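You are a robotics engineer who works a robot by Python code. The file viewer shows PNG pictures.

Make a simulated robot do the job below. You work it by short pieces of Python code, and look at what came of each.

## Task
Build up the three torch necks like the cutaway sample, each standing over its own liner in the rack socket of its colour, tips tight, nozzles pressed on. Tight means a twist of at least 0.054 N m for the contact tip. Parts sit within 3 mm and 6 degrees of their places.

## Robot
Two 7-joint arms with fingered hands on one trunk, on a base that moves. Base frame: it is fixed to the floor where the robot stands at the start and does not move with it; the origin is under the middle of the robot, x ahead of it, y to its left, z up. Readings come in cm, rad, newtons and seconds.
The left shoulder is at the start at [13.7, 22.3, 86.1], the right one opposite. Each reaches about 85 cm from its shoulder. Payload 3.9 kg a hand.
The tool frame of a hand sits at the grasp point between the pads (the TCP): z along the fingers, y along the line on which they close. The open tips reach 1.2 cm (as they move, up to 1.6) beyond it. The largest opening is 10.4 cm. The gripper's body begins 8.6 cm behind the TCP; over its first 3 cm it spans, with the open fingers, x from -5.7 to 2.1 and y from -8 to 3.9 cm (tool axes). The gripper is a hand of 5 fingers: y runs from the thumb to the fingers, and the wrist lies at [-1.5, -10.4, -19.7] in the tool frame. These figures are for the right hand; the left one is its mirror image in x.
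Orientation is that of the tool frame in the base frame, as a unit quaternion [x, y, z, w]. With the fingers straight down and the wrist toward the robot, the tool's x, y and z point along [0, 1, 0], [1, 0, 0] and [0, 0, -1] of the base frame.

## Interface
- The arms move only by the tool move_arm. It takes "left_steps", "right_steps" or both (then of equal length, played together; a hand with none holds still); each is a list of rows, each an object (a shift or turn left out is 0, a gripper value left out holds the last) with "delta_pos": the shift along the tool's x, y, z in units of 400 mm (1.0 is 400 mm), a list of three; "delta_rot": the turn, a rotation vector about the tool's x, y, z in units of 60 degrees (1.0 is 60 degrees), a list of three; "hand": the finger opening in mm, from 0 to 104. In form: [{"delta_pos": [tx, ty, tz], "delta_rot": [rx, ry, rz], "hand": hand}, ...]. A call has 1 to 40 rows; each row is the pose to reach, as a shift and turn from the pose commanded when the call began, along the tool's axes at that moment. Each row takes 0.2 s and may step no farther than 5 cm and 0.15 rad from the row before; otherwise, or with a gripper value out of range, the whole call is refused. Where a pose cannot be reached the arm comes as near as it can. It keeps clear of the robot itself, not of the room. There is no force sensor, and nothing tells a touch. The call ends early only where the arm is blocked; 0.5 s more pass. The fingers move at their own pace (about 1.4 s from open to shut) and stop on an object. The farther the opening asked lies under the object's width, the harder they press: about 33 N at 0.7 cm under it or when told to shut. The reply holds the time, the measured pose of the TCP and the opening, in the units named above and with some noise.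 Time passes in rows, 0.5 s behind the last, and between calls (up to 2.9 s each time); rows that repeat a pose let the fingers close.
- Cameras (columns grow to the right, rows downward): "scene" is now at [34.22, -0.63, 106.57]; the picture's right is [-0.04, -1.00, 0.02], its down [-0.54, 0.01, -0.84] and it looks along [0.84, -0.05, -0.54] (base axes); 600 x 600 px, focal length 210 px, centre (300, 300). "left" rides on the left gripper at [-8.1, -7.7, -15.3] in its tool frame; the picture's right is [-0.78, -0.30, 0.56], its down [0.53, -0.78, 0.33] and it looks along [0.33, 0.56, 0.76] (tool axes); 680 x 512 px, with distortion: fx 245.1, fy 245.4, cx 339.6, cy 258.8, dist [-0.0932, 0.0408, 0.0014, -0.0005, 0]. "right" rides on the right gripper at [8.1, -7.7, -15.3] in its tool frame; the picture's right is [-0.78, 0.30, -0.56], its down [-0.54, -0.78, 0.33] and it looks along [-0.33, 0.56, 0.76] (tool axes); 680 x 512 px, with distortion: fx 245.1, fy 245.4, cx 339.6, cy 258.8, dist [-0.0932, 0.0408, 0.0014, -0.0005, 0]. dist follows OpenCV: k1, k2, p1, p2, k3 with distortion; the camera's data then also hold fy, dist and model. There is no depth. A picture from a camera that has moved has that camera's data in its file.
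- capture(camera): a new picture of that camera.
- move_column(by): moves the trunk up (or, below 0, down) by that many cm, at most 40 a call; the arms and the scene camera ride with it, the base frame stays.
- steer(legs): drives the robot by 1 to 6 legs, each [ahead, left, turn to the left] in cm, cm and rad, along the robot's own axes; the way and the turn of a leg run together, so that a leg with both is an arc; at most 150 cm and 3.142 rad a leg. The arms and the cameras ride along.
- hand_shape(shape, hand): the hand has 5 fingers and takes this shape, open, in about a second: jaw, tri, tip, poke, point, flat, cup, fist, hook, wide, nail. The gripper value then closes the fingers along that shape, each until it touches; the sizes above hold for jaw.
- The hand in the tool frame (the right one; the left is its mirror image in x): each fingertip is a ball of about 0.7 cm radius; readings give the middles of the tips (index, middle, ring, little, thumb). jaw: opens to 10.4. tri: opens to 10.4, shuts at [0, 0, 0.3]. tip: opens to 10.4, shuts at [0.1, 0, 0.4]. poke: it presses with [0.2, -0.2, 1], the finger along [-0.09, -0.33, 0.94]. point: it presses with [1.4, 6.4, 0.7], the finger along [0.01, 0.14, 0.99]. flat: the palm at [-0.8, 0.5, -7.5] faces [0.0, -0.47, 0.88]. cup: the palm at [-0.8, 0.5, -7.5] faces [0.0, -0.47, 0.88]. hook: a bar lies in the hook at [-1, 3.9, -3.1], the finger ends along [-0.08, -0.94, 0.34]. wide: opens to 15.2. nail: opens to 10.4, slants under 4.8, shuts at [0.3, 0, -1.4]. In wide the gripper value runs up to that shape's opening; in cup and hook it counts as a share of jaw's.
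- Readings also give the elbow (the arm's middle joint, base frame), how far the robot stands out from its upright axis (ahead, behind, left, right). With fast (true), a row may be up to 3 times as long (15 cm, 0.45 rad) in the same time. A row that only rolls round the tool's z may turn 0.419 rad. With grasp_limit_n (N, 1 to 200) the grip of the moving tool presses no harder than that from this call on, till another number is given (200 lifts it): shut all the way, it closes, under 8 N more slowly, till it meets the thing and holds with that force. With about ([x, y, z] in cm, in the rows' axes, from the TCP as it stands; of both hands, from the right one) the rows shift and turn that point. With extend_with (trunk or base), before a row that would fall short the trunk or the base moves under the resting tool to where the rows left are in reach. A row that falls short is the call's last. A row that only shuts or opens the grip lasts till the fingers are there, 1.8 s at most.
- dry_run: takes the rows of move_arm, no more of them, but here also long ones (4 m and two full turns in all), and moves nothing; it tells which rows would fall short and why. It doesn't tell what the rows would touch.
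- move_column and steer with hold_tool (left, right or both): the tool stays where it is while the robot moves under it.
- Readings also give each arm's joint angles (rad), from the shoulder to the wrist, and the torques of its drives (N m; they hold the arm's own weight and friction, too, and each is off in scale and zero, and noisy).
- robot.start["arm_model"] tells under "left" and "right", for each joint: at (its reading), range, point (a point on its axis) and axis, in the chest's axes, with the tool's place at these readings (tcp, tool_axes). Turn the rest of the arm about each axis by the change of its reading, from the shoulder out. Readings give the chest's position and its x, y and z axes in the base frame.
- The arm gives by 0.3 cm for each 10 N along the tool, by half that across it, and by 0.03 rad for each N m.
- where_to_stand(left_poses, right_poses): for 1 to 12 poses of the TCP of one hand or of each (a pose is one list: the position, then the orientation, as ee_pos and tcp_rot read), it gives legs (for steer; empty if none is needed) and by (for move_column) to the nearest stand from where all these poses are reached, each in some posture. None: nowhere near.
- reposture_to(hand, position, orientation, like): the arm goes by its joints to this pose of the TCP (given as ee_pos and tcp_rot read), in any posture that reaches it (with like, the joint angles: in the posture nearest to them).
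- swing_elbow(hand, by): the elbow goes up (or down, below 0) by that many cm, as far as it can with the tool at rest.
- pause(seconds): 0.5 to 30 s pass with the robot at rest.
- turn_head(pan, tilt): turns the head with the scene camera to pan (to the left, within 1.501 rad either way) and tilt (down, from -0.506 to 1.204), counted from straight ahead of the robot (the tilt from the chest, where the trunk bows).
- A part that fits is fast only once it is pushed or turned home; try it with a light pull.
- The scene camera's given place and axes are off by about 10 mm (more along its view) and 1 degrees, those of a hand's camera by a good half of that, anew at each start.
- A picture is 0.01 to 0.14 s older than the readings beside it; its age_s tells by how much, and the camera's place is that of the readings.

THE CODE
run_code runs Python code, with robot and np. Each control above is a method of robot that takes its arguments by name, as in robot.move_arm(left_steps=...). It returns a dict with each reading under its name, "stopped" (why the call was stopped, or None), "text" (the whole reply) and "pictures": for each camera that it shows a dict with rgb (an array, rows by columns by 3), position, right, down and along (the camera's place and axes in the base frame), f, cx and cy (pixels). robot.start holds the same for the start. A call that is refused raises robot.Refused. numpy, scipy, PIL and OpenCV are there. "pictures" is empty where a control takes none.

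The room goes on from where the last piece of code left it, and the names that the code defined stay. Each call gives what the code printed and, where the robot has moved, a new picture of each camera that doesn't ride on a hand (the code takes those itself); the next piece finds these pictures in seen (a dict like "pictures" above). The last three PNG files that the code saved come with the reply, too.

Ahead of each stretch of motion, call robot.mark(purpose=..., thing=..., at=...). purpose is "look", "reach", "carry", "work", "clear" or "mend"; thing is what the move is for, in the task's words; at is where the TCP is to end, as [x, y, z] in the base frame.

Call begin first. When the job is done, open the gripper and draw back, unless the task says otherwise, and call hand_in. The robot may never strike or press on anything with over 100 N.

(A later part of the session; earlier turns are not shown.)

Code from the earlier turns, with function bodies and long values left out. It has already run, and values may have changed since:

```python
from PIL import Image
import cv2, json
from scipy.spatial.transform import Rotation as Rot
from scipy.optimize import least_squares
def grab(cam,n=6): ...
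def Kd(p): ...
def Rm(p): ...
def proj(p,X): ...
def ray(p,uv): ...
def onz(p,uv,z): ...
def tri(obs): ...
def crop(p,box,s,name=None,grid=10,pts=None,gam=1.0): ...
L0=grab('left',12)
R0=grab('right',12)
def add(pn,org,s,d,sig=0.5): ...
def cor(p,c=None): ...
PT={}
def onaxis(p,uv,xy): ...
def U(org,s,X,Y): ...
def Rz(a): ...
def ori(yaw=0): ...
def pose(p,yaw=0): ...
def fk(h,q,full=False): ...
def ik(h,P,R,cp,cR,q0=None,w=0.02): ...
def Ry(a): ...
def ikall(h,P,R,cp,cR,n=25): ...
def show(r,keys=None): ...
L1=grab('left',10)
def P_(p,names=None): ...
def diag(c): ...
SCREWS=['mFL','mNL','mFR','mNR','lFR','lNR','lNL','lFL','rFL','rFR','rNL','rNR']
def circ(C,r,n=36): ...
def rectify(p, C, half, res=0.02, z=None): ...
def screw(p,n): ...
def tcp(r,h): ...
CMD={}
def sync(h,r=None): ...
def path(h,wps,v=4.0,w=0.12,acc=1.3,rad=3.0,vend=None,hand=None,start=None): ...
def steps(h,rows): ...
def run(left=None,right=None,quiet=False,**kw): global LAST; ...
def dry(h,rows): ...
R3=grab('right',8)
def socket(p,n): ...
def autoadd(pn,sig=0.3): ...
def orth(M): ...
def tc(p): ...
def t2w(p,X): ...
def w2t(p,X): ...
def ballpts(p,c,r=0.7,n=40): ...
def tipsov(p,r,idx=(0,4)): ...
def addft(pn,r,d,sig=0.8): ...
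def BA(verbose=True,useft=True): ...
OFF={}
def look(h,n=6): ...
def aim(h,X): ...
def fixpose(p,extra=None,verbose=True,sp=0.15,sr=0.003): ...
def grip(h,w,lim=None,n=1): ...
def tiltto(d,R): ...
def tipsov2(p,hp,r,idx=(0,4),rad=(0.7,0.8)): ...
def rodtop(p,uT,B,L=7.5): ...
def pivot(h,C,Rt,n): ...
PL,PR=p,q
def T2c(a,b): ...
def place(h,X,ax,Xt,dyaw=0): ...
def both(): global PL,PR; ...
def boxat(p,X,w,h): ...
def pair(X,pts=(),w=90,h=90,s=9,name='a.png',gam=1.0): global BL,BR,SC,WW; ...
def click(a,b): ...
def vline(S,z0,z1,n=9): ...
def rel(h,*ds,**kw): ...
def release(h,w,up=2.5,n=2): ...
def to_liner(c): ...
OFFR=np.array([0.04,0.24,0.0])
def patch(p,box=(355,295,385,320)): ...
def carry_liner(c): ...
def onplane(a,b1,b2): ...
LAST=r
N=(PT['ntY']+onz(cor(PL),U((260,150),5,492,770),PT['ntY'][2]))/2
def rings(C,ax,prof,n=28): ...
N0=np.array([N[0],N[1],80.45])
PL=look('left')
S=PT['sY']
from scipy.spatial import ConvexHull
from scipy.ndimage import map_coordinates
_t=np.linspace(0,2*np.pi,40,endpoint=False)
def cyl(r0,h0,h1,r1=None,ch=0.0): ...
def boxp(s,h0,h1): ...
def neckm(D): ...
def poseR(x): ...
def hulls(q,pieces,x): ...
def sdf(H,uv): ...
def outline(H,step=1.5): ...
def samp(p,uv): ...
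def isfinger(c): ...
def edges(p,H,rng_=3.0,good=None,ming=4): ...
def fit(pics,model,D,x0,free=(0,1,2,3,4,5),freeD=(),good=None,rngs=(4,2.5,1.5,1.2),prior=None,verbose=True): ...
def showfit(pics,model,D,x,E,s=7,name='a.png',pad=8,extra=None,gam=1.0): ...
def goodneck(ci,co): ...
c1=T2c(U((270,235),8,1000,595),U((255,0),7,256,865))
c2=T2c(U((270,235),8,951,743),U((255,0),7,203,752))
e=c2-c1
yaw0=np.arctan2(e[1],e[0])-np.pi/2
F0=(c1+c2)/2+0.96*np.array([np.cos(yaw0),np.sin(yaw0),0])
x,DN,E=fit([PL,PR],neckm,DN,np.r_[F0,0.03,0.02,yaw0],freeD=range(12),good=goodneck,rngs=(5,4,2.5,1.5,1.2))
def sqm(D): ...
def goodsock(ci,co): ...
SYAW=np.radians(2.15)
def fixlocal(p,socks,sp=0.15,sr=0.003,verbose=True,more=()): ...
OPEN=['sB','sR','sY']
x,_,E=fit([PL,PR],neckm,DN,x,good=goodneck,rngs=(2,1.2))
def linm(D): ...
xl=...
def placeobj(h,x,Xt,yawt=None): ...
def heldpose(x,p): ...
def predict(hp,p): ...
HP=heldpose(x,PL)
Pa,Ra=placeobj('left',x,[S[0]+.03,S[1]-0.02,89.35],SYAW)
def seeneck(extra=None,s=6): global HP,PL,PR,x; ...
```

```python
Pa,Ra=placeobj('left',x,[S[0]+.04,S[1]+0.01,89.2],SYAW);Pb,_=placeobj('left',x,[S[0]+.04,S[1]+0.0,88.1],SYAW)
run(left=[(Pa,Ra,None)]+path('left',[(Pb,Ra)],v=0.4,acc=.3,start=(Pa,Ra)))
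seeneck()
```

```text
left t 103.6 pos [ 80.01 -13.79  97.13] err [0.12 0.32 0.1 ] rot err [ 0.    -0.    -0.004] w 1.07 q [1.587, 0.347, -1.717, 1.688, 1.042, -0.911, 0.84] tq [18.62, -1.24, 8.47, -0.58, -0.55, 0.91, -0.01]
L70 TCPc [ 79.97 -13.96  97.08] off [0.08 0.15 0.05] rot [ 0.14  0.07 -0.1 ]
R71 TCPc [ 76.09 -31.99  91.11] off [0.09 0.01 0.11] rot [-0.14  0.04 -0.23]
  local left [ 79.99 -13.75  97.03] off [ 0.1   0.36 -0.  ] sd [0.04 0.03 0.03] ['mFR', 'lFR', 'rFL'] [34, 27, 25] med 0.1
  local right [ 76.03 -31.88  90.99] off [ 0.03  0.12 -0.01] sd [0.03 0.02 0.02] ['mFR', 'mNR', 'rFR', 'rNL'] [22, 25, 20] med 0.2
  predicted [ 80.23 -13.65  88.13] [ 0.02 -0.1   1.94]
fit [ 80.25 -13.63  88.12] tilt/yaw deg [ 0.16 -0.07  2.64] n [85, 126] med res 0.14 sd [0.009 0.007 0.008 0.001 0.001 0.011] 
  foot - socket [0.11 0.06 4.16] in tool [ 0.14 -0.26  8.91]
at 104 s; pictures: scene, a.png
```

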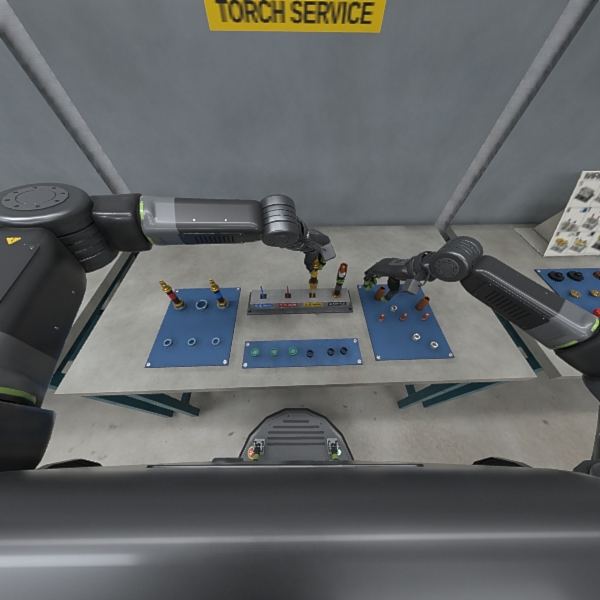

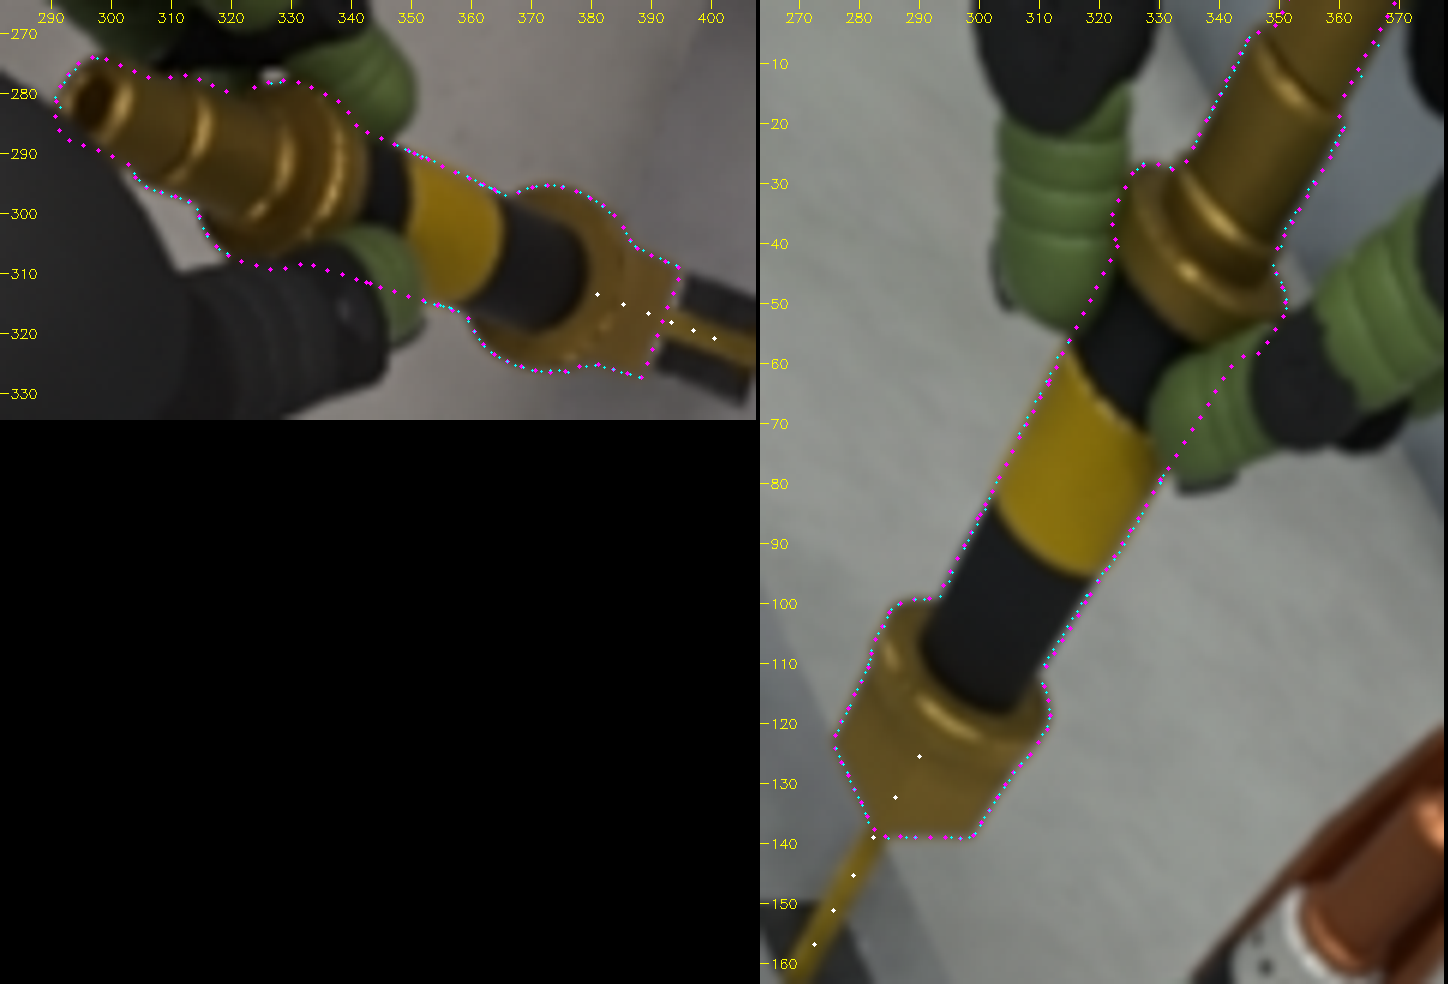

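```python
Pb,Rb=placeobj('left',x,[S[0],S[1],84.3],SYAW)
run(left=path('left',[(Pb,Rb)],v=0.8,acc=.4))
seeneck(extra=boxp(2.06,0,0)@Rz(2.15).T+S)
```

```text
left t 105.3 pos [ 79.82 -13.86  93.28] err [0.03 0.28 0.07] rot err [ 0.003 -0.002  0.005] w 1.07 q [1.515, 0.335, -1.756, 1.658, 0.951, -0.862, 0.871] tq [19.19, -1.47, 8.69, 0.1, -0.45, 0.8, 0.01]
L72 TCPc [ 80.01 -13.84  93.31] off [0.22 0.3  0.09] rot [ 0.29 -0.07  0.22]
R73 TCPc [ 76.07 -31.99  91.07] off [0.07 0.01 0.07] rot [-0.15  0.06 -0.23]
  local left [ 79.9  -13.85  93.23] off [0.11 0.29 0.01] sd [0.03 0.02 0.03] ['mFR', 'lFR', 'rFL'] [37, 32, 4] med 0.13
  local right [ 76.02 -31.88  90.95] off [ 0.02  0.12 -0.05] sd [0.03 0.02 0.03] ['mFR', 'mNR', 'rFR', 'rNL'] [20, 20, 9] med 0.23
  predicted [ 80.17 -13.72  84.32] [ 0.2  -0.14  2.6 ]
fit [ 80.14 -13.73  84.31] tilt/yaw deg [ 0.11 -0.11  5.32] n [70, 78] med res 0.14 sd [0.012 0.009 0.01  0.001 0.002 0.02 ] 
  foot - socket [ 0.   -0.05  0.36] in tool [ 0.12 -0.27  8.91]
at 105 s; pictures: scene, a.png
```

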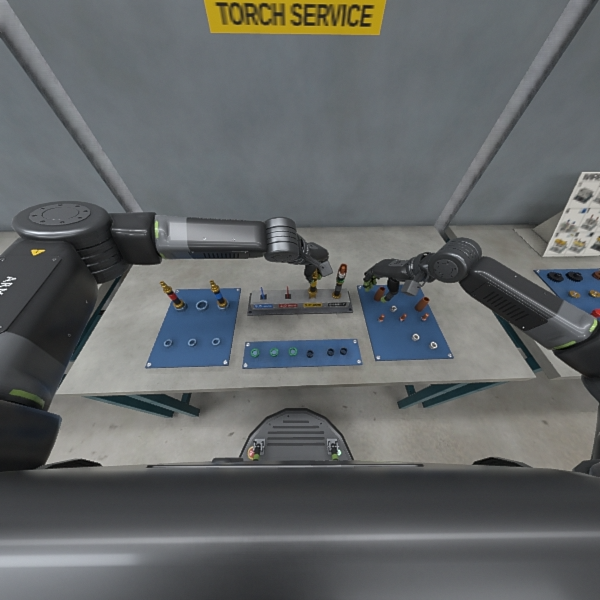

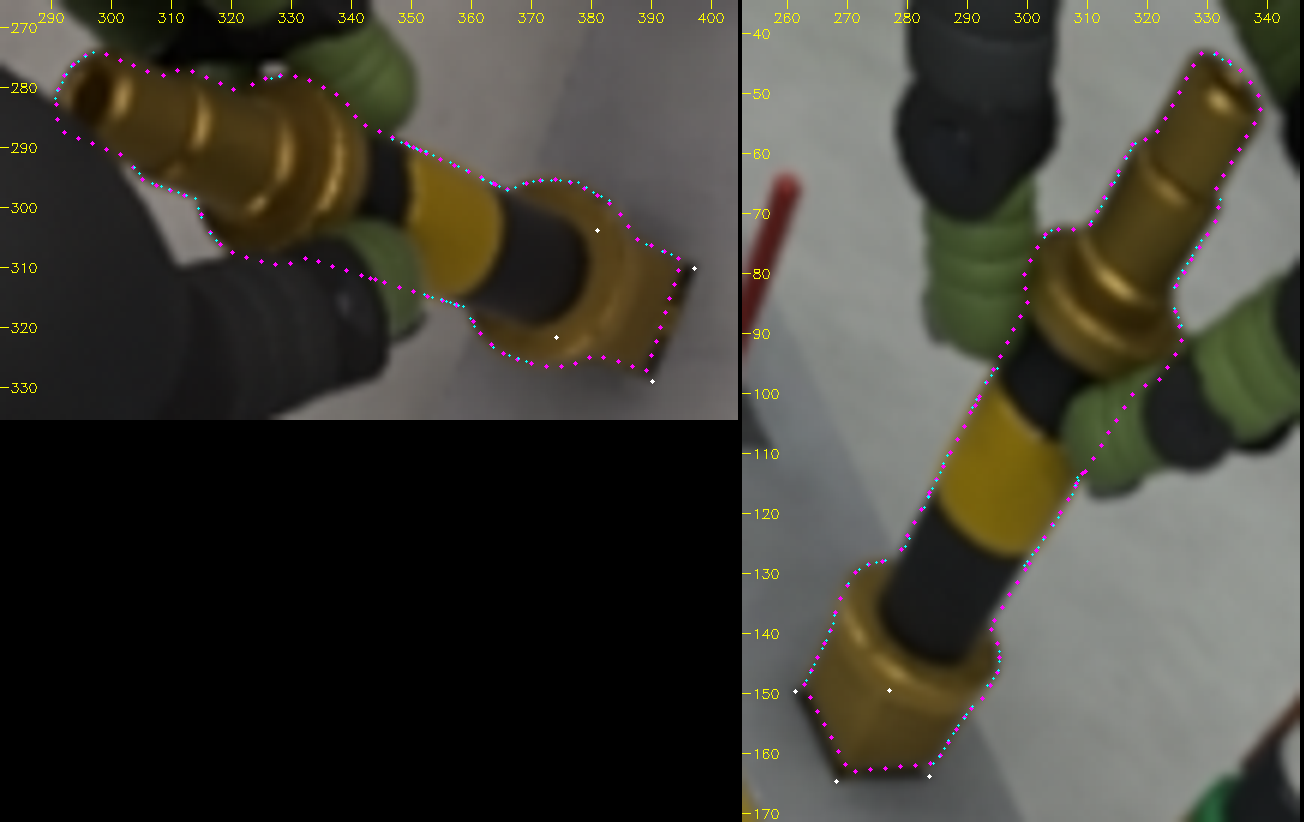

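```python
def goodneck(ci,co):
    if isfinger(ci) or isfinger(co):return False
    if co.mean()>60 and abs(co[0]-co[2])<0.45*co.mean()+25 and not (co[0]>co[2]*1.45):return True
    return ci[0]>ci[2]*1.5 and ci[0]>co[0]*1.3 and co[0]<co[2]*1.6
run(left=rel('left',(-0.01,0.03,-0.15),(-0.01,0.03,-0.85),v=0.3,acc=.3))
PL=look('left');PR=look('right');fixlocal(PL,OPEN[:2]);fixlocal(PR,OPEN[:2]);print(LAST['left_fingertips'])
x0=predict(HP,PL);print('  predicted',x0[:3].round(2),np.degrees(x0[3:]).round(2))
x,_,E=fit([PL,PR],lambda D:neckm(D)[1:],DN,x0,free=(0,1,2,3,4),good=goodneck,rngs=(3,2,1.2));print(x[:3]-S,heldpose(x,PL)[0])
showfit([PL,PR],neckm,DN,x,E,s=6,extra=boxp(2.06,0,0)@Rz(2.15).T+S)
```

```text
left t 106.4 pos [ 79.74 -13.86  92.44] err [-0.04  0.25  0.08] rot err [ 0.004  0.001 -0.004] w 1.06 q [1.499, 0.335, -1.761, 1.649, 0.941, -0.848, 0.862] tq [18.97, -1.59, 8.53, 0.54, -0.49, 0.78, 0.02]
L74 TCPc [ 79.81 -14.03  92.52] off [0.03 0.08 0.16] rot [ 0.26  0.1  -0.21]
R75 TCPc [ 76.09 -31.99  91.11] off [0.09 0.01 0.11] rot [-0.14  0.03 -0.24]
  local left [ 79.86 -13.79  92.37] off [0.08 0.32 0.01] sd [0.03 0.02 0.02] ['mFR', 'lFR', 'rFL'] [35, 32] med 0.1
  local right [ 76.02 -31.88  90.97] off [ 0.02  0.12 -0.03] sd [0.03 0.02 0.03] ['mFR', 'mNR', 'rFR', 'rNL'] [23, 21] med 0.19
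[[-0.88, 0.93, 0.4], [0.85, 1.21, 0.36], [2.53, -0.63, -6.6], [3.7, -0.66, -7.09], [0.05, -1.34, 0.29]]
  predicted [ 80.09 -13.67  83.46] [0.13 0.   4.83]
fit [ 80.1  -13.68  83.45] tilt/yaw deg [ 0.06 -0.06  4.83] n [64, 84] med res 0.16 sd [0.014 0.009 0.009 0.001 0.002] 
[-0.043  0.004 -0.512] [ 0.114 -0.262  8.922]
at 106 s; pictures: scene, a.png
```

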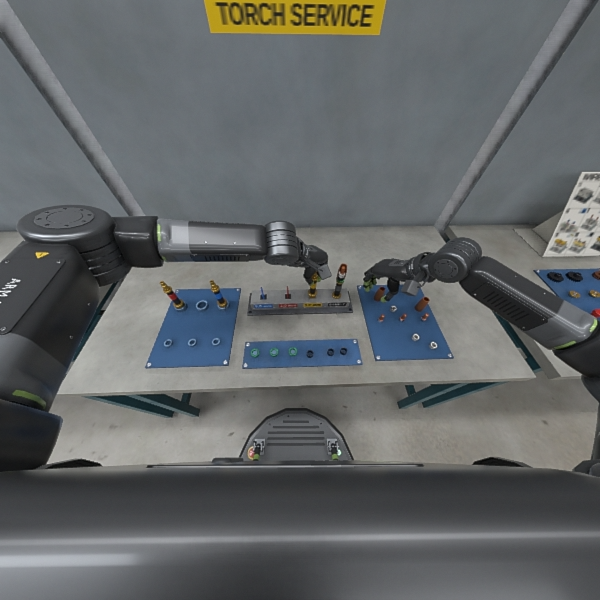

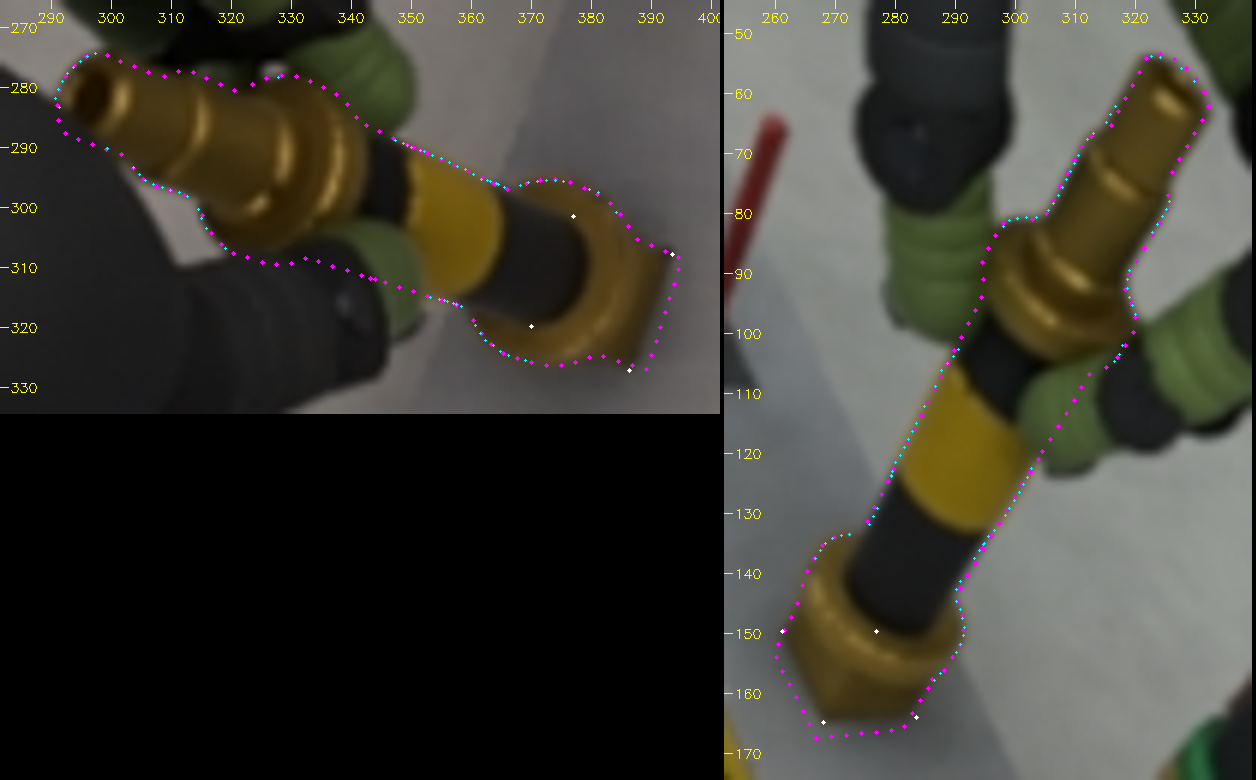

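```python
run(left=rel('left',(0.02,0,-1.72),v=0.5,acc=.3))
PL=look('left');PR=look('right');fixlocal(PL,OPEN[:2]);fixlocal(PR,OPEN[:2]);print(LAST['left_fingertips'])
x0=predict(HP,PL);print('  predicted',x0[:3].round(2),np.degrees(x0[3:]).round(2))
x,_,E=fit([PL,PR],lambda D:neckm(D)[1:],DN,x0,free=(0,1,2,3,4),good=goodneck,rngs=(3,2,1.2));print(x[:3]-S,heldpose(x,PL)[0])
showfit([PL,PR],lambda D:neckm(D)[1:],DN,x,E,s=6)
SA=PT['sY']+(PT['sY']-PT['sB'])/2
xs,_,Es=fit([PL,PR,L1],lambda D:neckm(D)[1:5],DN,np.r_[SA[:2],81.85,0,0,0],free=(0,1,2),good=goodneck,rngs=(3,2,1.2));print('sample',xs[:3]-SA)
```

```text
left t 107.8 pos [ 79.9  -13.99  90.88] err [0.1  0.12 0.24] rot err [ 0.004  0.001 -0.004] w 1.1 q [1.464, 0.328, -1.768, 1.63, 0.906, -0.831, 0.869] tq [17.85, -1.52, 7.61, 0.47, -0.29, 0.57, -0.04]
L76 TCPc [ 79.79 -13.95  90.76] off [-0.02  0.17  0.12] rot [ 0.21  0.08 -0.12]
R77 TCPc [ 76.07 -31.99  91.11] off [0.07 0.01 0.11] rot [-0.14  0.03 -0.23]
  local left [ 79.9  -13.83  90.75] off [0.1  0.28 0.11] sd [0.03 0.02 0.02] ['mFR', 'rFL'] [40, 36] med 0.1
  local right [ 76.01 -31.88  90.98] off [ 0.01  0.12 -0.02] sd [0.03 0.02 0.03] ['mFR', 'mNR', 'rFR', 'rNL'] [23, 23] med 0.19
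[[-0.88, 0.93, 0.4], [0.91, 1.13, 0.33], [2.53, -0.63, -6.6], [3.7, -0.66, -7.09], [0.05, -1.34, 0.29]]
  predicted [ 80.14 -13.73  81.84] [ 0.04 -0.04  4.84]
fit [ 80.1  -13.71  81.83] tilt/yaw deg [-0.01  0.08  4.84] n [67, 92] med res 0.13 sd [0.01  0.009 0.01  0.001 0.001] 
[-0.039 -0.023 -2.129] [ 0.108 -0.312  8.918]
fit [ 80.44 -21.7   81.81] tilt/yaw deg [0. 0. 0.] n [69, 70, 58] med res 0.18 sd [0.005 0.004 0.011] 
sample [-0.016 -0.035 -2.149]
at 108 s; pictures: scene, a.png
```

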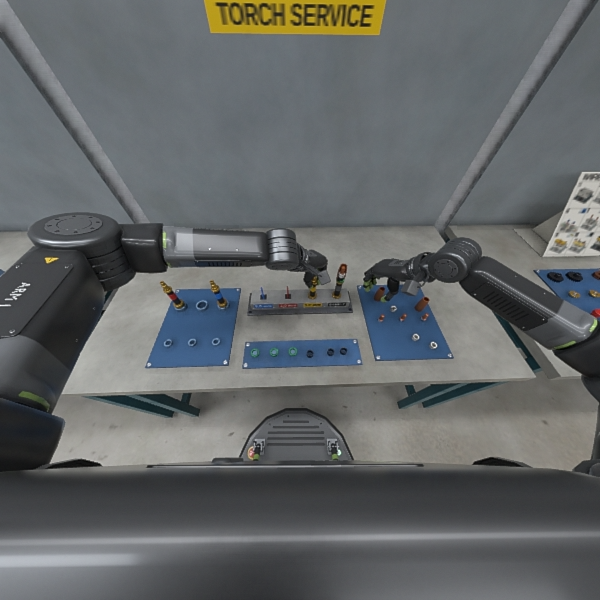

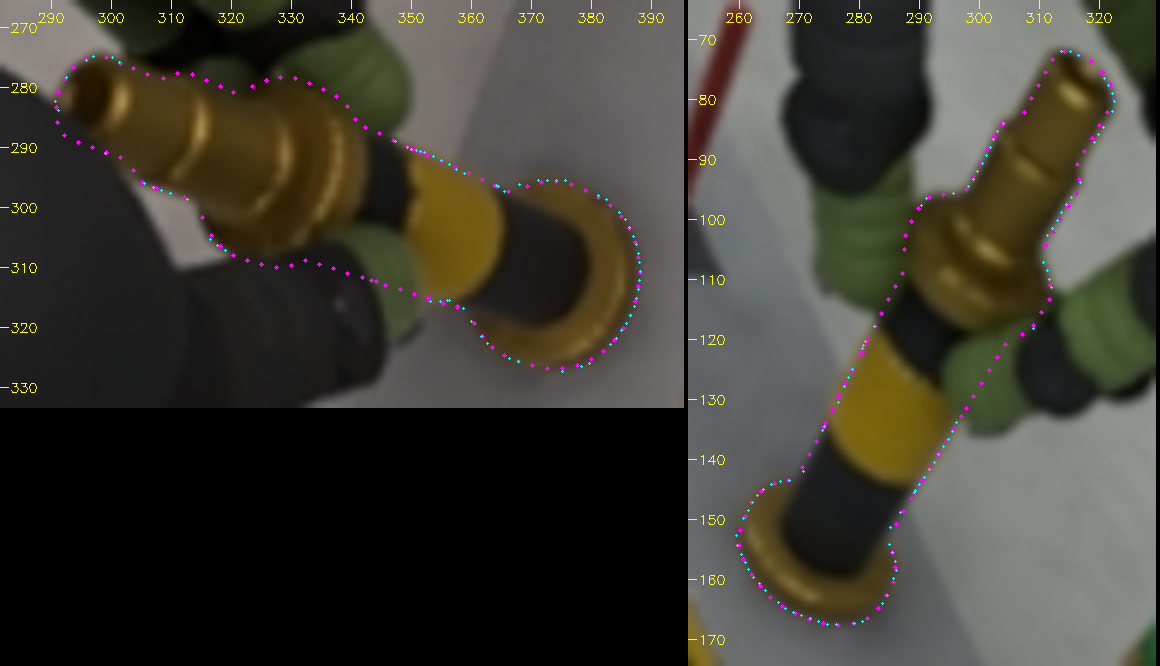

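```python
NK={'Y':x.copy()};OPEN=['sB','sR']
OFFN=np.array([-0.08,0.22,0.0])
def to_neck(c,name):
    global PL,N,N0
    P,R=CMD['left']
    robot.mark(purpose='clear',thing='neck in its socket',at=(P+[0,0,7]).tolist())
    run(left=[(P,R,38)],quiet=True)
    N=PT['nt'+c];N0=np.array([N[0],N[1],80.47])
    tgt=np.array([N[0],N[1],89.35])-ori(-45)@np.array([0.0,0.0,0]);g=tgt-OFFN
    robot.mark(purpose='reach',thing=name+' neck',at=tgt.tolist())
    run(left=path('left',[(P+[0,0,6.3],None),(P+[-0.5,3,7.6],None),(g+[0,-3,8.3],-45),(g+[0,0,6.2],None),(g,None)],v=3.8,acc=1.0,rad=1.6,vend=0.35));print(LAST['left_fingertips'])
    PL=look('left');fixpose(PL)
    xn,_,E=fit([PL],lambda D:neckm(D)[1:],DN,np.r_[N0,0,0,0],free=(0,1),good=lambda ci,co:not(isfinger(ci) or isfinger(co)) and co[2]>co[0]*.85 and co.mean()>40,rngs=(3,2,1.2))
    print('neck in tool',w2t(PL,xn[:3]+[0,0,8.5]))
    crop(PL,(270,235,420,345),9,'a.png',pts=list(tipsov(PL,LAST,(0,1,4)))+list(outline(hulls(cor(PL),neckm(DN)[1:],xn),2.5)[0]))
to_neck('R','red')
```

```text
left t 115.1 pos [77.52 29.74 89.55] err [0.05 0.27 0.2 ] rot err [ 0.002  0.001 -0.001] w 3.93 q [1.414, 1.257, -1.742, 1.536, 1.988, -0.705, -0.773] tq [12.05, 0.95, 7.51, 0.44, 0.36, 0.77, 0.01]
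[[-0.91, 2.68, 0.4], [0.96, 2.66, 0.34], [2.58, -0.73, -5.58], [3.7, -0.83, -6.22], [0.06, -2.73, 0.28]]
L78 TCPc [77.46 29.65 89.42] off [-0.01  0.18  0.07] rot [-0.    0.05 -0.17]
  fix [-0.08  0.17  0.  ] [ 0.04 -0.01 -0.07] sd [0.07 0.06 0.07] ['mFL', 'lFR'] res 0.09
  TCP [77.38 29.82 89.42] off [-0.09  0.35  0.07] rot [ 0.03  0.03 -0.24]
fit [77.57 29.69 80.47] tilt/yaw deg [0. 0. 0.] n [78] med res 0.12 sd [0.009 0.004] 
neck in tool [0.039 0.226 0.452]
at 115 s; pictures: scene, a.png
```

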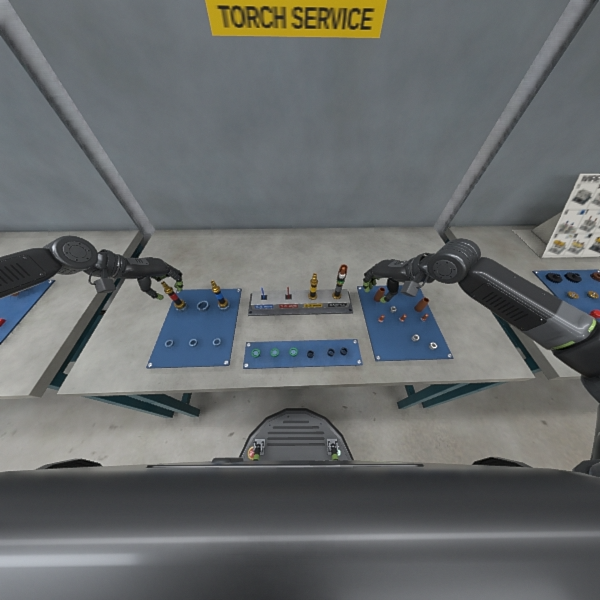

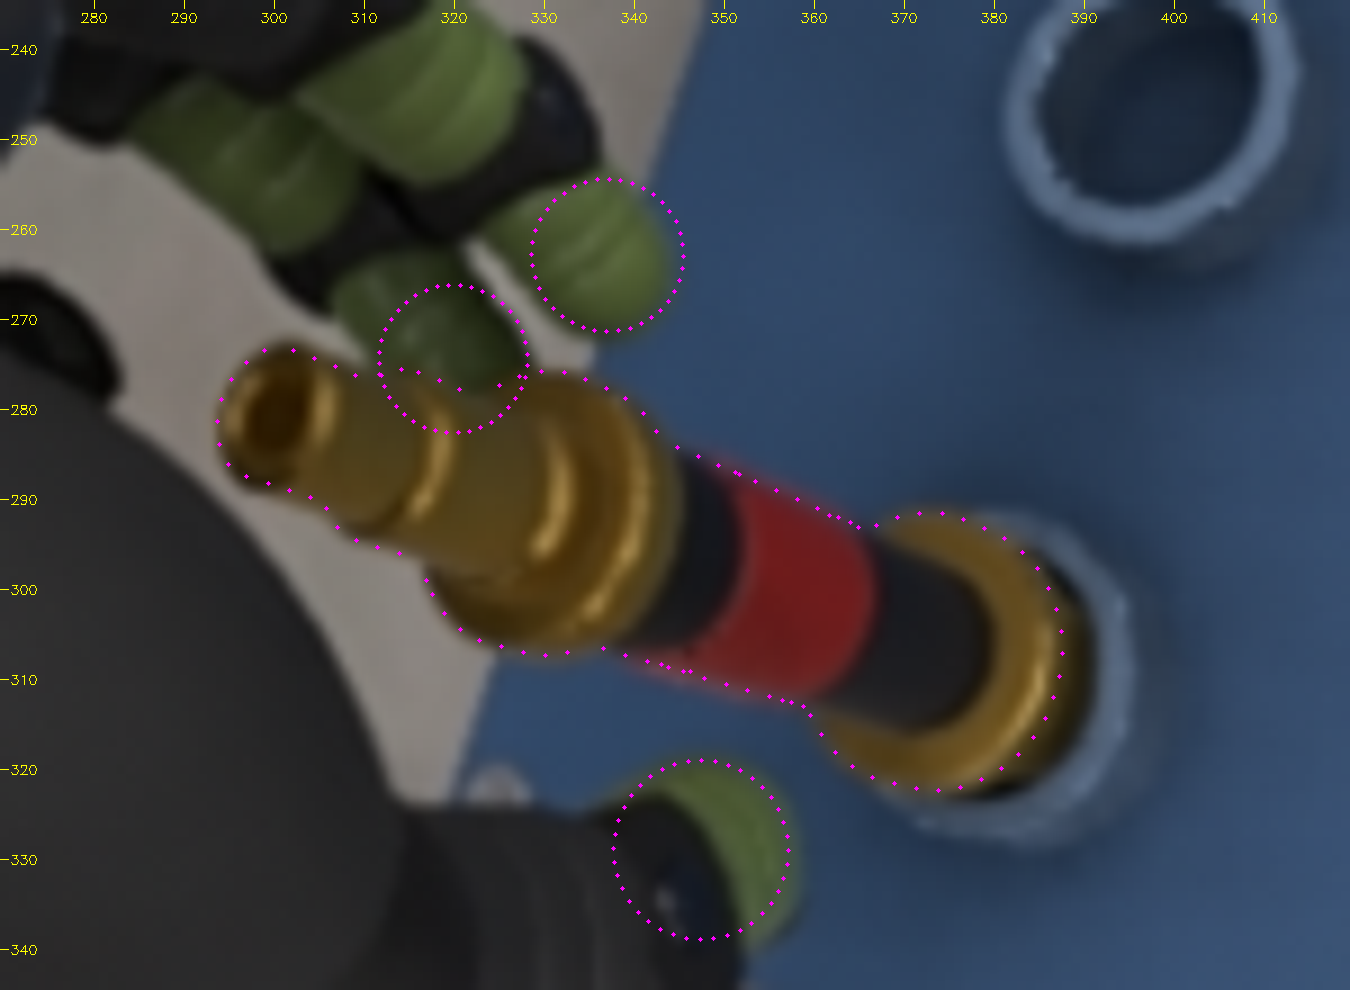

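```python
grip('left',0,12)
robot.mark(purpose='carry',thing='red neck',at=[79.8,-5.7,90.7])
run(left=rel('left',(0,0,2.0),v=0.7,acc=.4,vend=1));print(LAST['left_fingertips'])
PL=look('left');fixpose(PL)
x0=predict(HP,PL);x0[5]=0.02
def goodany(ci,co): return not(isfinger(ci) or isfinger(co)) and co[2]>co[0]*.85 and co.mean()>25
x,_,E=fit([PL],neckm,DN,x0,good=goodany,rngs=(4,3,2,1.2),prior=lambda xx:(xx[:5]-x0[:5])/[.3,.3,.15,.04,.04]);HP=heldpose(x,PL);print(HP[0])
showfit([PL],neckm,DN,x,E,s=9)
```

```text
left t 117.2 pos [77.47 29.63 89.4 ] err [-0.    0.16  0.05] rot err [-0.004  0.    -0.004] w 1.21 q [1.412, 1.257, -1.742, 1.538, 1.99, -0.702, -0.773] tq [12.14, 2.76, 7.32, -0.57, 0.31, 0.5, -0.11]
  tips [-0.88, 1.19, 0.4] [0.89, 1.15, 0.41] [0.05, -1.49, 0.25]
left t 118.5 pos [77.48 29.8  91.54] err [0.01 0.33 0.19] rot err [ 0.     0.    -0.001] w 1.12 q [1.447, 1.274, -1.724, 1.56, 1.967, -0.747, -0.737] tq [13.14, 0.58, 8.02, -0.35, 0.48, 0.74, 0.01]
[[-0.88, 1.19, 0.4], [0.93, 0.91, 0.45], [2.5, -0.31, -6.58], [3.67, -0.6, -7.01], [0.05, -1.49, 0.25]]
L79 TCPc [77.46 29.67 91.29] off [-0.02  0.2  -0.06] rot [-0.04 -0.02 -0.07]
  fix [-0.1   0.13  0.07] [ 0.01 -0.02 -0.11] sd [0.07 0.06 0.08] ['mFL', 'lFR'] res 0.14
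  TCP [77.35 29.8  91.36] off [-0.12  0.33  0.01] rot [-0.02 -0.04 -0.18]
fit [76.78 29.94 82.38] tilt/yaw deg [ 1.17  3.8  -4.89] n [64] med res 0.2 sd [0.033 0.014 0.076 0.002 0.005 0.024] 
[-0.314 -0.512  8.987]
at 118 s; pictures: scene, a.png
```

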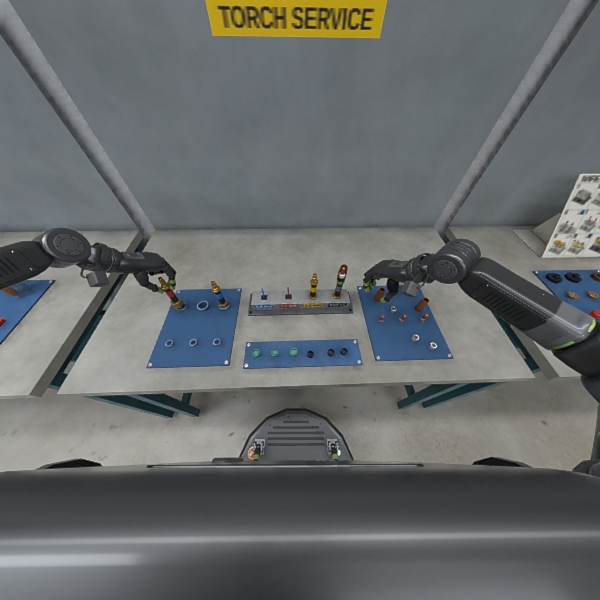

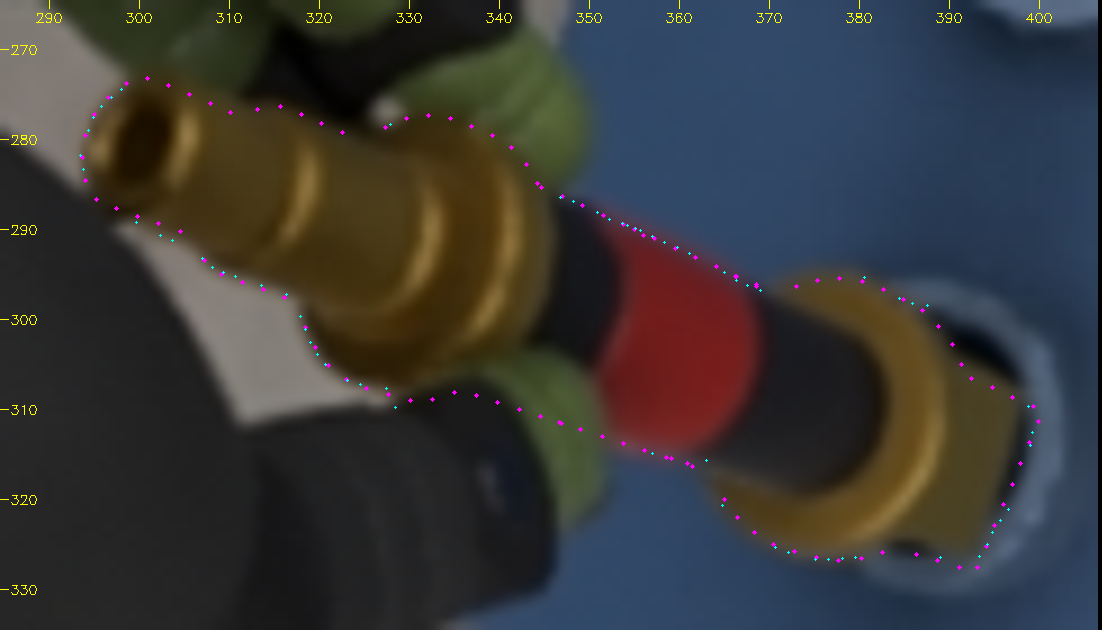

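```python
S=PT['sR'];hov=np.array([S[0]+0.2,S[1]-0.1,98.9])
run(left=path('left',[((76,28.5,95.5),None),((72.8,18,99.8),None),((75.5,1,100.2),None),(hov-OFFR+[-1,0.7,0.9],None),(hov-OFFR,None)],v=3.2,acc=.7,rad=3));print(LAST['left_fingertips'])
PL=look('left');PR=look('right')
def fixedneck(xx): return (neckm(DN)[1:5],xx,goodneck)
MORE=[fixedneck(xs)]
fixlocal(PL,OPEN,more=MORE);fixlocal(PR,OPEN,more=MORE)
x0=predict(HP,PL);x0[5]=0.05
x,_,E=fit([PL,PR],neckm,DN,x0,good=goodneck,rngs=(6,4,3,2,1.2));HP=heldpose(x,PL);print((x[:3]-S).round(2),HP[0])
showfit([PL,PR],neckm,DN,x,E,s=7,extra=vline(S,84,89,6))
xl,Dl,El=fit([PL,PR],linm,[0.22,4.72],np.r_[S[:2],84.2,0,0,0],free=(0,1),good=lambda ci,co:ci[0]>ci[2]*1.6 and co[0]<co[2]*1.3,rngs=(2,1.2));print(xl[:3]-S)
```

```text
left t 123.2 pos [80.18 -5.87 99.03] err [0.21 0.17 0.13] rot err [ 0.002  0.001 -0.006] w 1.03 q [1.627, 0.564, -1.707, 1.751, 1.278, -0.867, 0.52] tq [19.11, -0.51, 8.66, -0.17, -0.26, 0.96, 0.01]
[[-1.1, 1.23, 0.34], [0.93, 0.91, 0.45], [2.5, -0.31, -6.58], [3.67, -0.6, -7.01], [0.05, -1.49, 0.25]]
L80 TCPc [80.14 -5.96 98.94] off [0.17 0.08 0.04] rot [-0.01  0.06 -0.13]
R81 TCPc [ 76.08 -31.98  91.11] off [0.08 0.02 0.11] rot [-0.15  0.04 -0.24]
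  local left [80.06 -5.73 98.84] off [ 0.09  0.3  -0.06] sd [0.04 0.03 0.03] ['mFR', 'lFR'] [31, 21, 53] med 0.12
  local right [ 76.03 -31.87  90.99] off [ 0.03  0.13 -0.01] sd [0.03 0.01 0.02] ['mFR', 'mNR', 'rFR', 'rNL'] [23, 23, 69] med 0.19
fit [79.31 -5.66 89.9 ] tilt/yaw deg [0.92 4.57 1.54] n [103, 70] med res 0.12 sd [0.006 0.007 0.008 0.001 0.001 0.009] 
[-0.5   0.04  5.94] [-0.47  -0.559  8.943]
fit [79.85 -5.75 84.2 ] tilt/yaw deg [0. 0. 0.] n [0, 46] med res 0.08 sd [0.02  0.033] 
[ 0.034 -0.054  0.238]
at 123 s; pictures: scene, a.png
```

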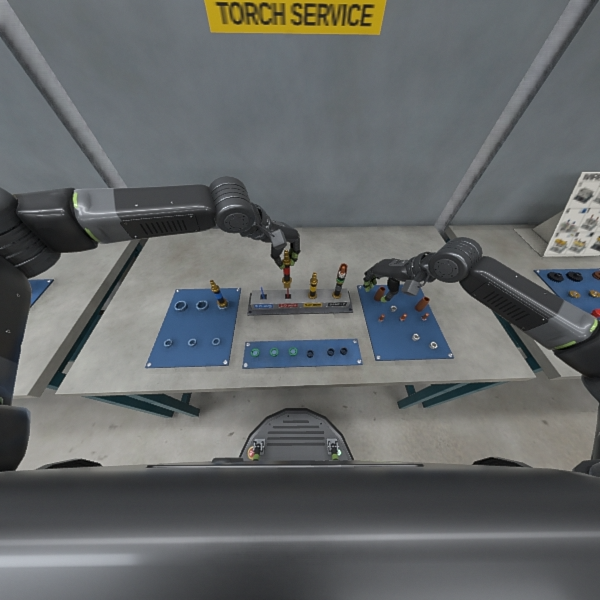

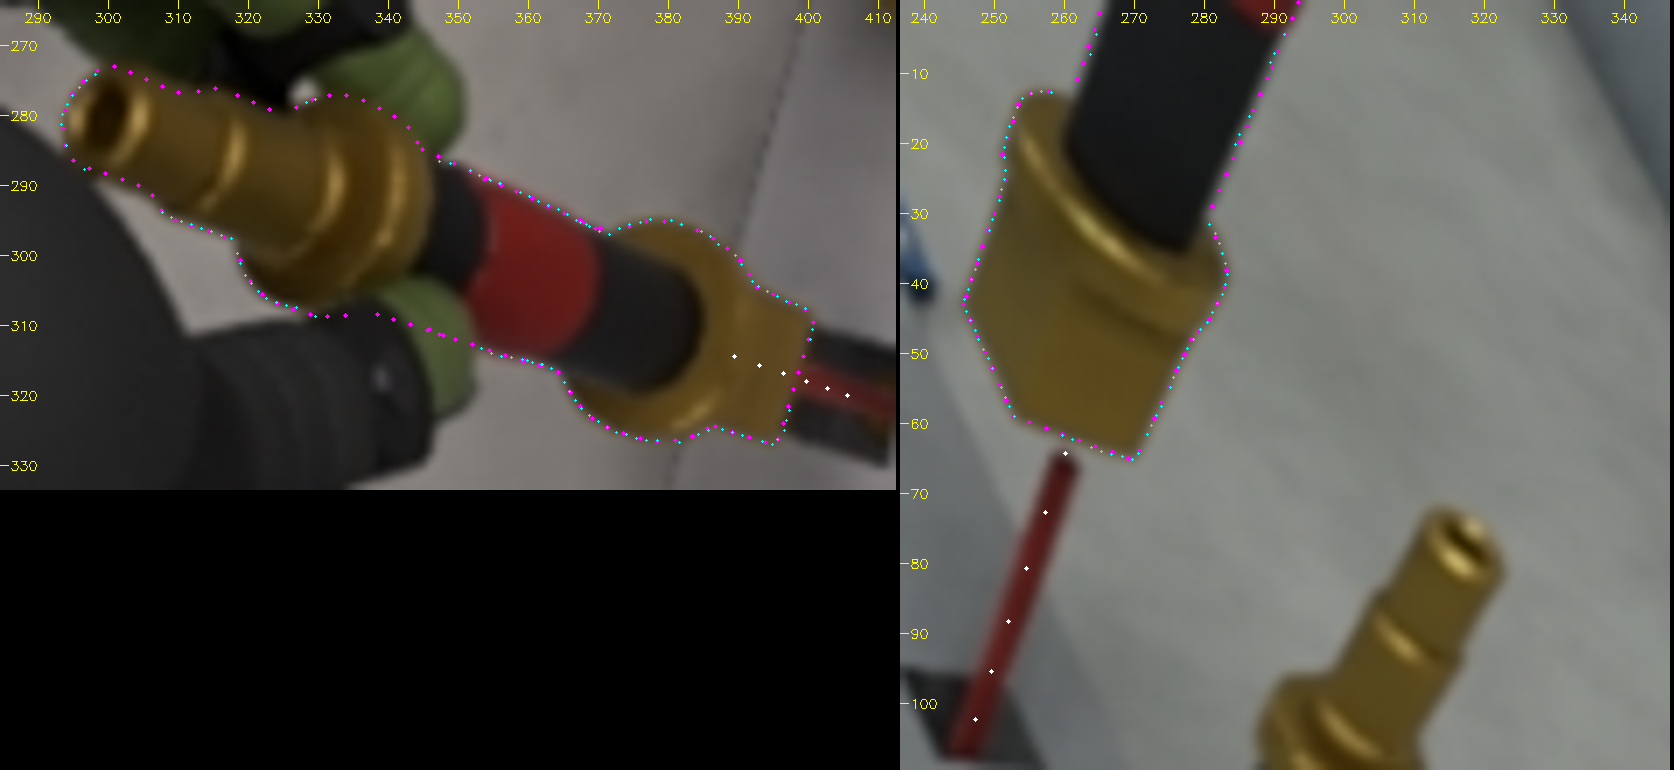

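```python
def seeneck(extra=None,s=6,low=False,inside=False):
    global PL,PR,x,HP
    PL=look('left');PR=look('right');fixlocal(PL,OPEN,more=MORE);fixlocal(PR,OPEN,more=MORE)
    x0=predict(HP,PL);print('  predicted',x0[:3].round(2),np.degrees(x0[3:]).round(2))
    M=(lambda D:neckm(D)[1:]) if inside else neckm
    x,_,E=fit([PL,PR],M,DN,x0,free=(0,1,2,3,4) if low or inside else range(6),good=goodneck,rngs=(3,2,1.2));HP=heldpose(x,PL)
    print('  foot - socket',(x[:3]-S).round(2),'in tool',HP[0].round(2))
    showfit([PL,PR],M,DN,x,E,s=s,extra=(boxp(2.06,0,0)@Rz(2.15).T+S) if low or inside else vline(S,84,89,6))
Pa,Ra=placeobj('left',x,[S[0]+.02,S[1]-0.04,89.35],SYAW)
run(left=path('left',[(Pa,Ra)],v=0.5,w=0.03,acc=.4))
seeneck()
```

```text
left t 124.5 pos [79.74 -5.68 98.5 ] err [-0.04  0.29  0.12] rot err [ 0.002 -0.002  0.004] w 0.96 q [1.602, 0.595, -1.714, 1.831, 1.1, -0.843, 0.644] tq [18.04, -0.52, 8.59, -0.06, -0.43, 0.91, 0.03]
L82 TCPc [79.7  -5.81 98.34] off [-0.08  0.16 -0.04] rot [0.1  0.09 0.21]
R83 TCPc [ 76.09 -31.98  91.11] off [0.09 0.02 0.11] rot [-0.15  0.04 -0.24]
  local left [79.81 -5.63 98.34] off [ 0.03  0.34 -0.04] sd [0.03 0.03 0.02] ['mFR', 'lFR'] [35, 26, 54] med 0.14
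  local right [ 76.03 -31.87  90.98] off [ 0.03  0.13 -0.02] sd [0.03 0.01 0.02] ['mFR', 'mNR', 'rFR', 'rNL'] [17, 25, 74] med 0.19
  predicted [79.79 -5.69 89.37] [ 0.05 -0.09  2.56]
fit [79.86 -5.63 89.36] tilt/yaw deg [ 0.34 -0.99  4.41] n [106, 90] med res 0.13 sd [0.006 0.007 0.009 0.001 0.001 0.01 ] 
  foot - socket [0.04 0.06 5.4 ] in tool [-0.38 -0.55  8.95]
at 125 s; pictures: scene, a.png
```

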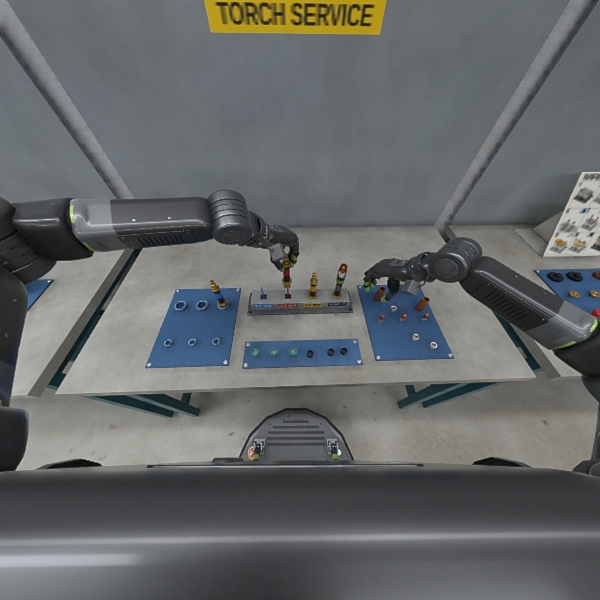

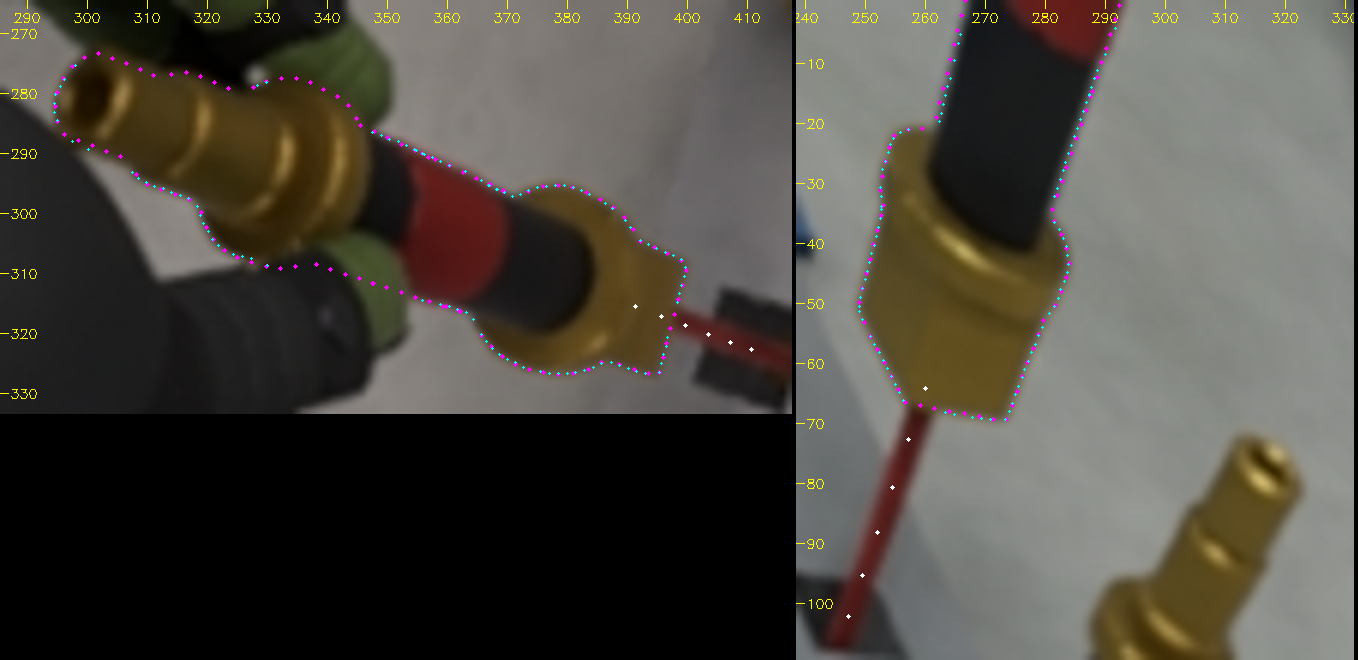

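```python
xm=x.copy();xm[3:]=(x[3:]+np.radians([0.05,-0.09,2.56]))/2
Pa,Ra=placeobj('left',xm,[S[0]+.0,S[1]-0.05,89.2],SYAW);Pb,_=placeobj('left',xm,[S[0]-.02,S[1]-0.06,88.1],SYAW)
run(left=[(Pa,Ra,None)]+path('left',[(Pb,Ra)],v=0.4,acc=.3,start=(Pa,Ra)))
seeneck()
```

```text
left t 125.8 pos [79.82 -5.82 97.24] err [0.02 0.24 0.13] rot err [0.005 0.001 0.003] w 0.96 q [1.607, 0.588, -1.744, 1.81, 1.127, -0.805, 0.607] tq [18.07, -1.23, 8.77, -0.41, -0.39, 1.05, -0.01]
L84 TCPc [79.84 -5.86 97.15] off [0.04 0.2  0.04] rot [ 0.28  0.12 -0.04]
R85 TCPc [ 76.08 -31.97  91.11] off [0.08 0.03 0.11] rot [-0.15  0.04 -0.24]
  local left [79.88 -5.7  97.08] off [ 0.08  0.36 -0.03] sd [0.03 0.03 0.02] ['mFR', 'lFR'] [34, 21, 63] med 0.14
  local right [ 76.02 -31.87  90.99] off [ 0.02  0.13 -0.01] sd [0.03 0.01 0.02] ['mFR', 'mNR', 'rFR', 'rNL'] [17, 21, 67] med 0.18
  predicted [79.83 -5.7  88.11] [ 0.37 -0.4   2.88]
fit [79.84 -5.68 88.1 ] tilt/yaw deg [ 0.42 -0.3   2.64] n [93, 91] med res 0.13 sd [0.007 0.007 0.009 0.001 0.001 0.01 ] 
  foot - socket [0.02 0.01 4.14] in tool [-0.37 -0.56  8.96]
at 126 s; pictures: scene, a.png
```

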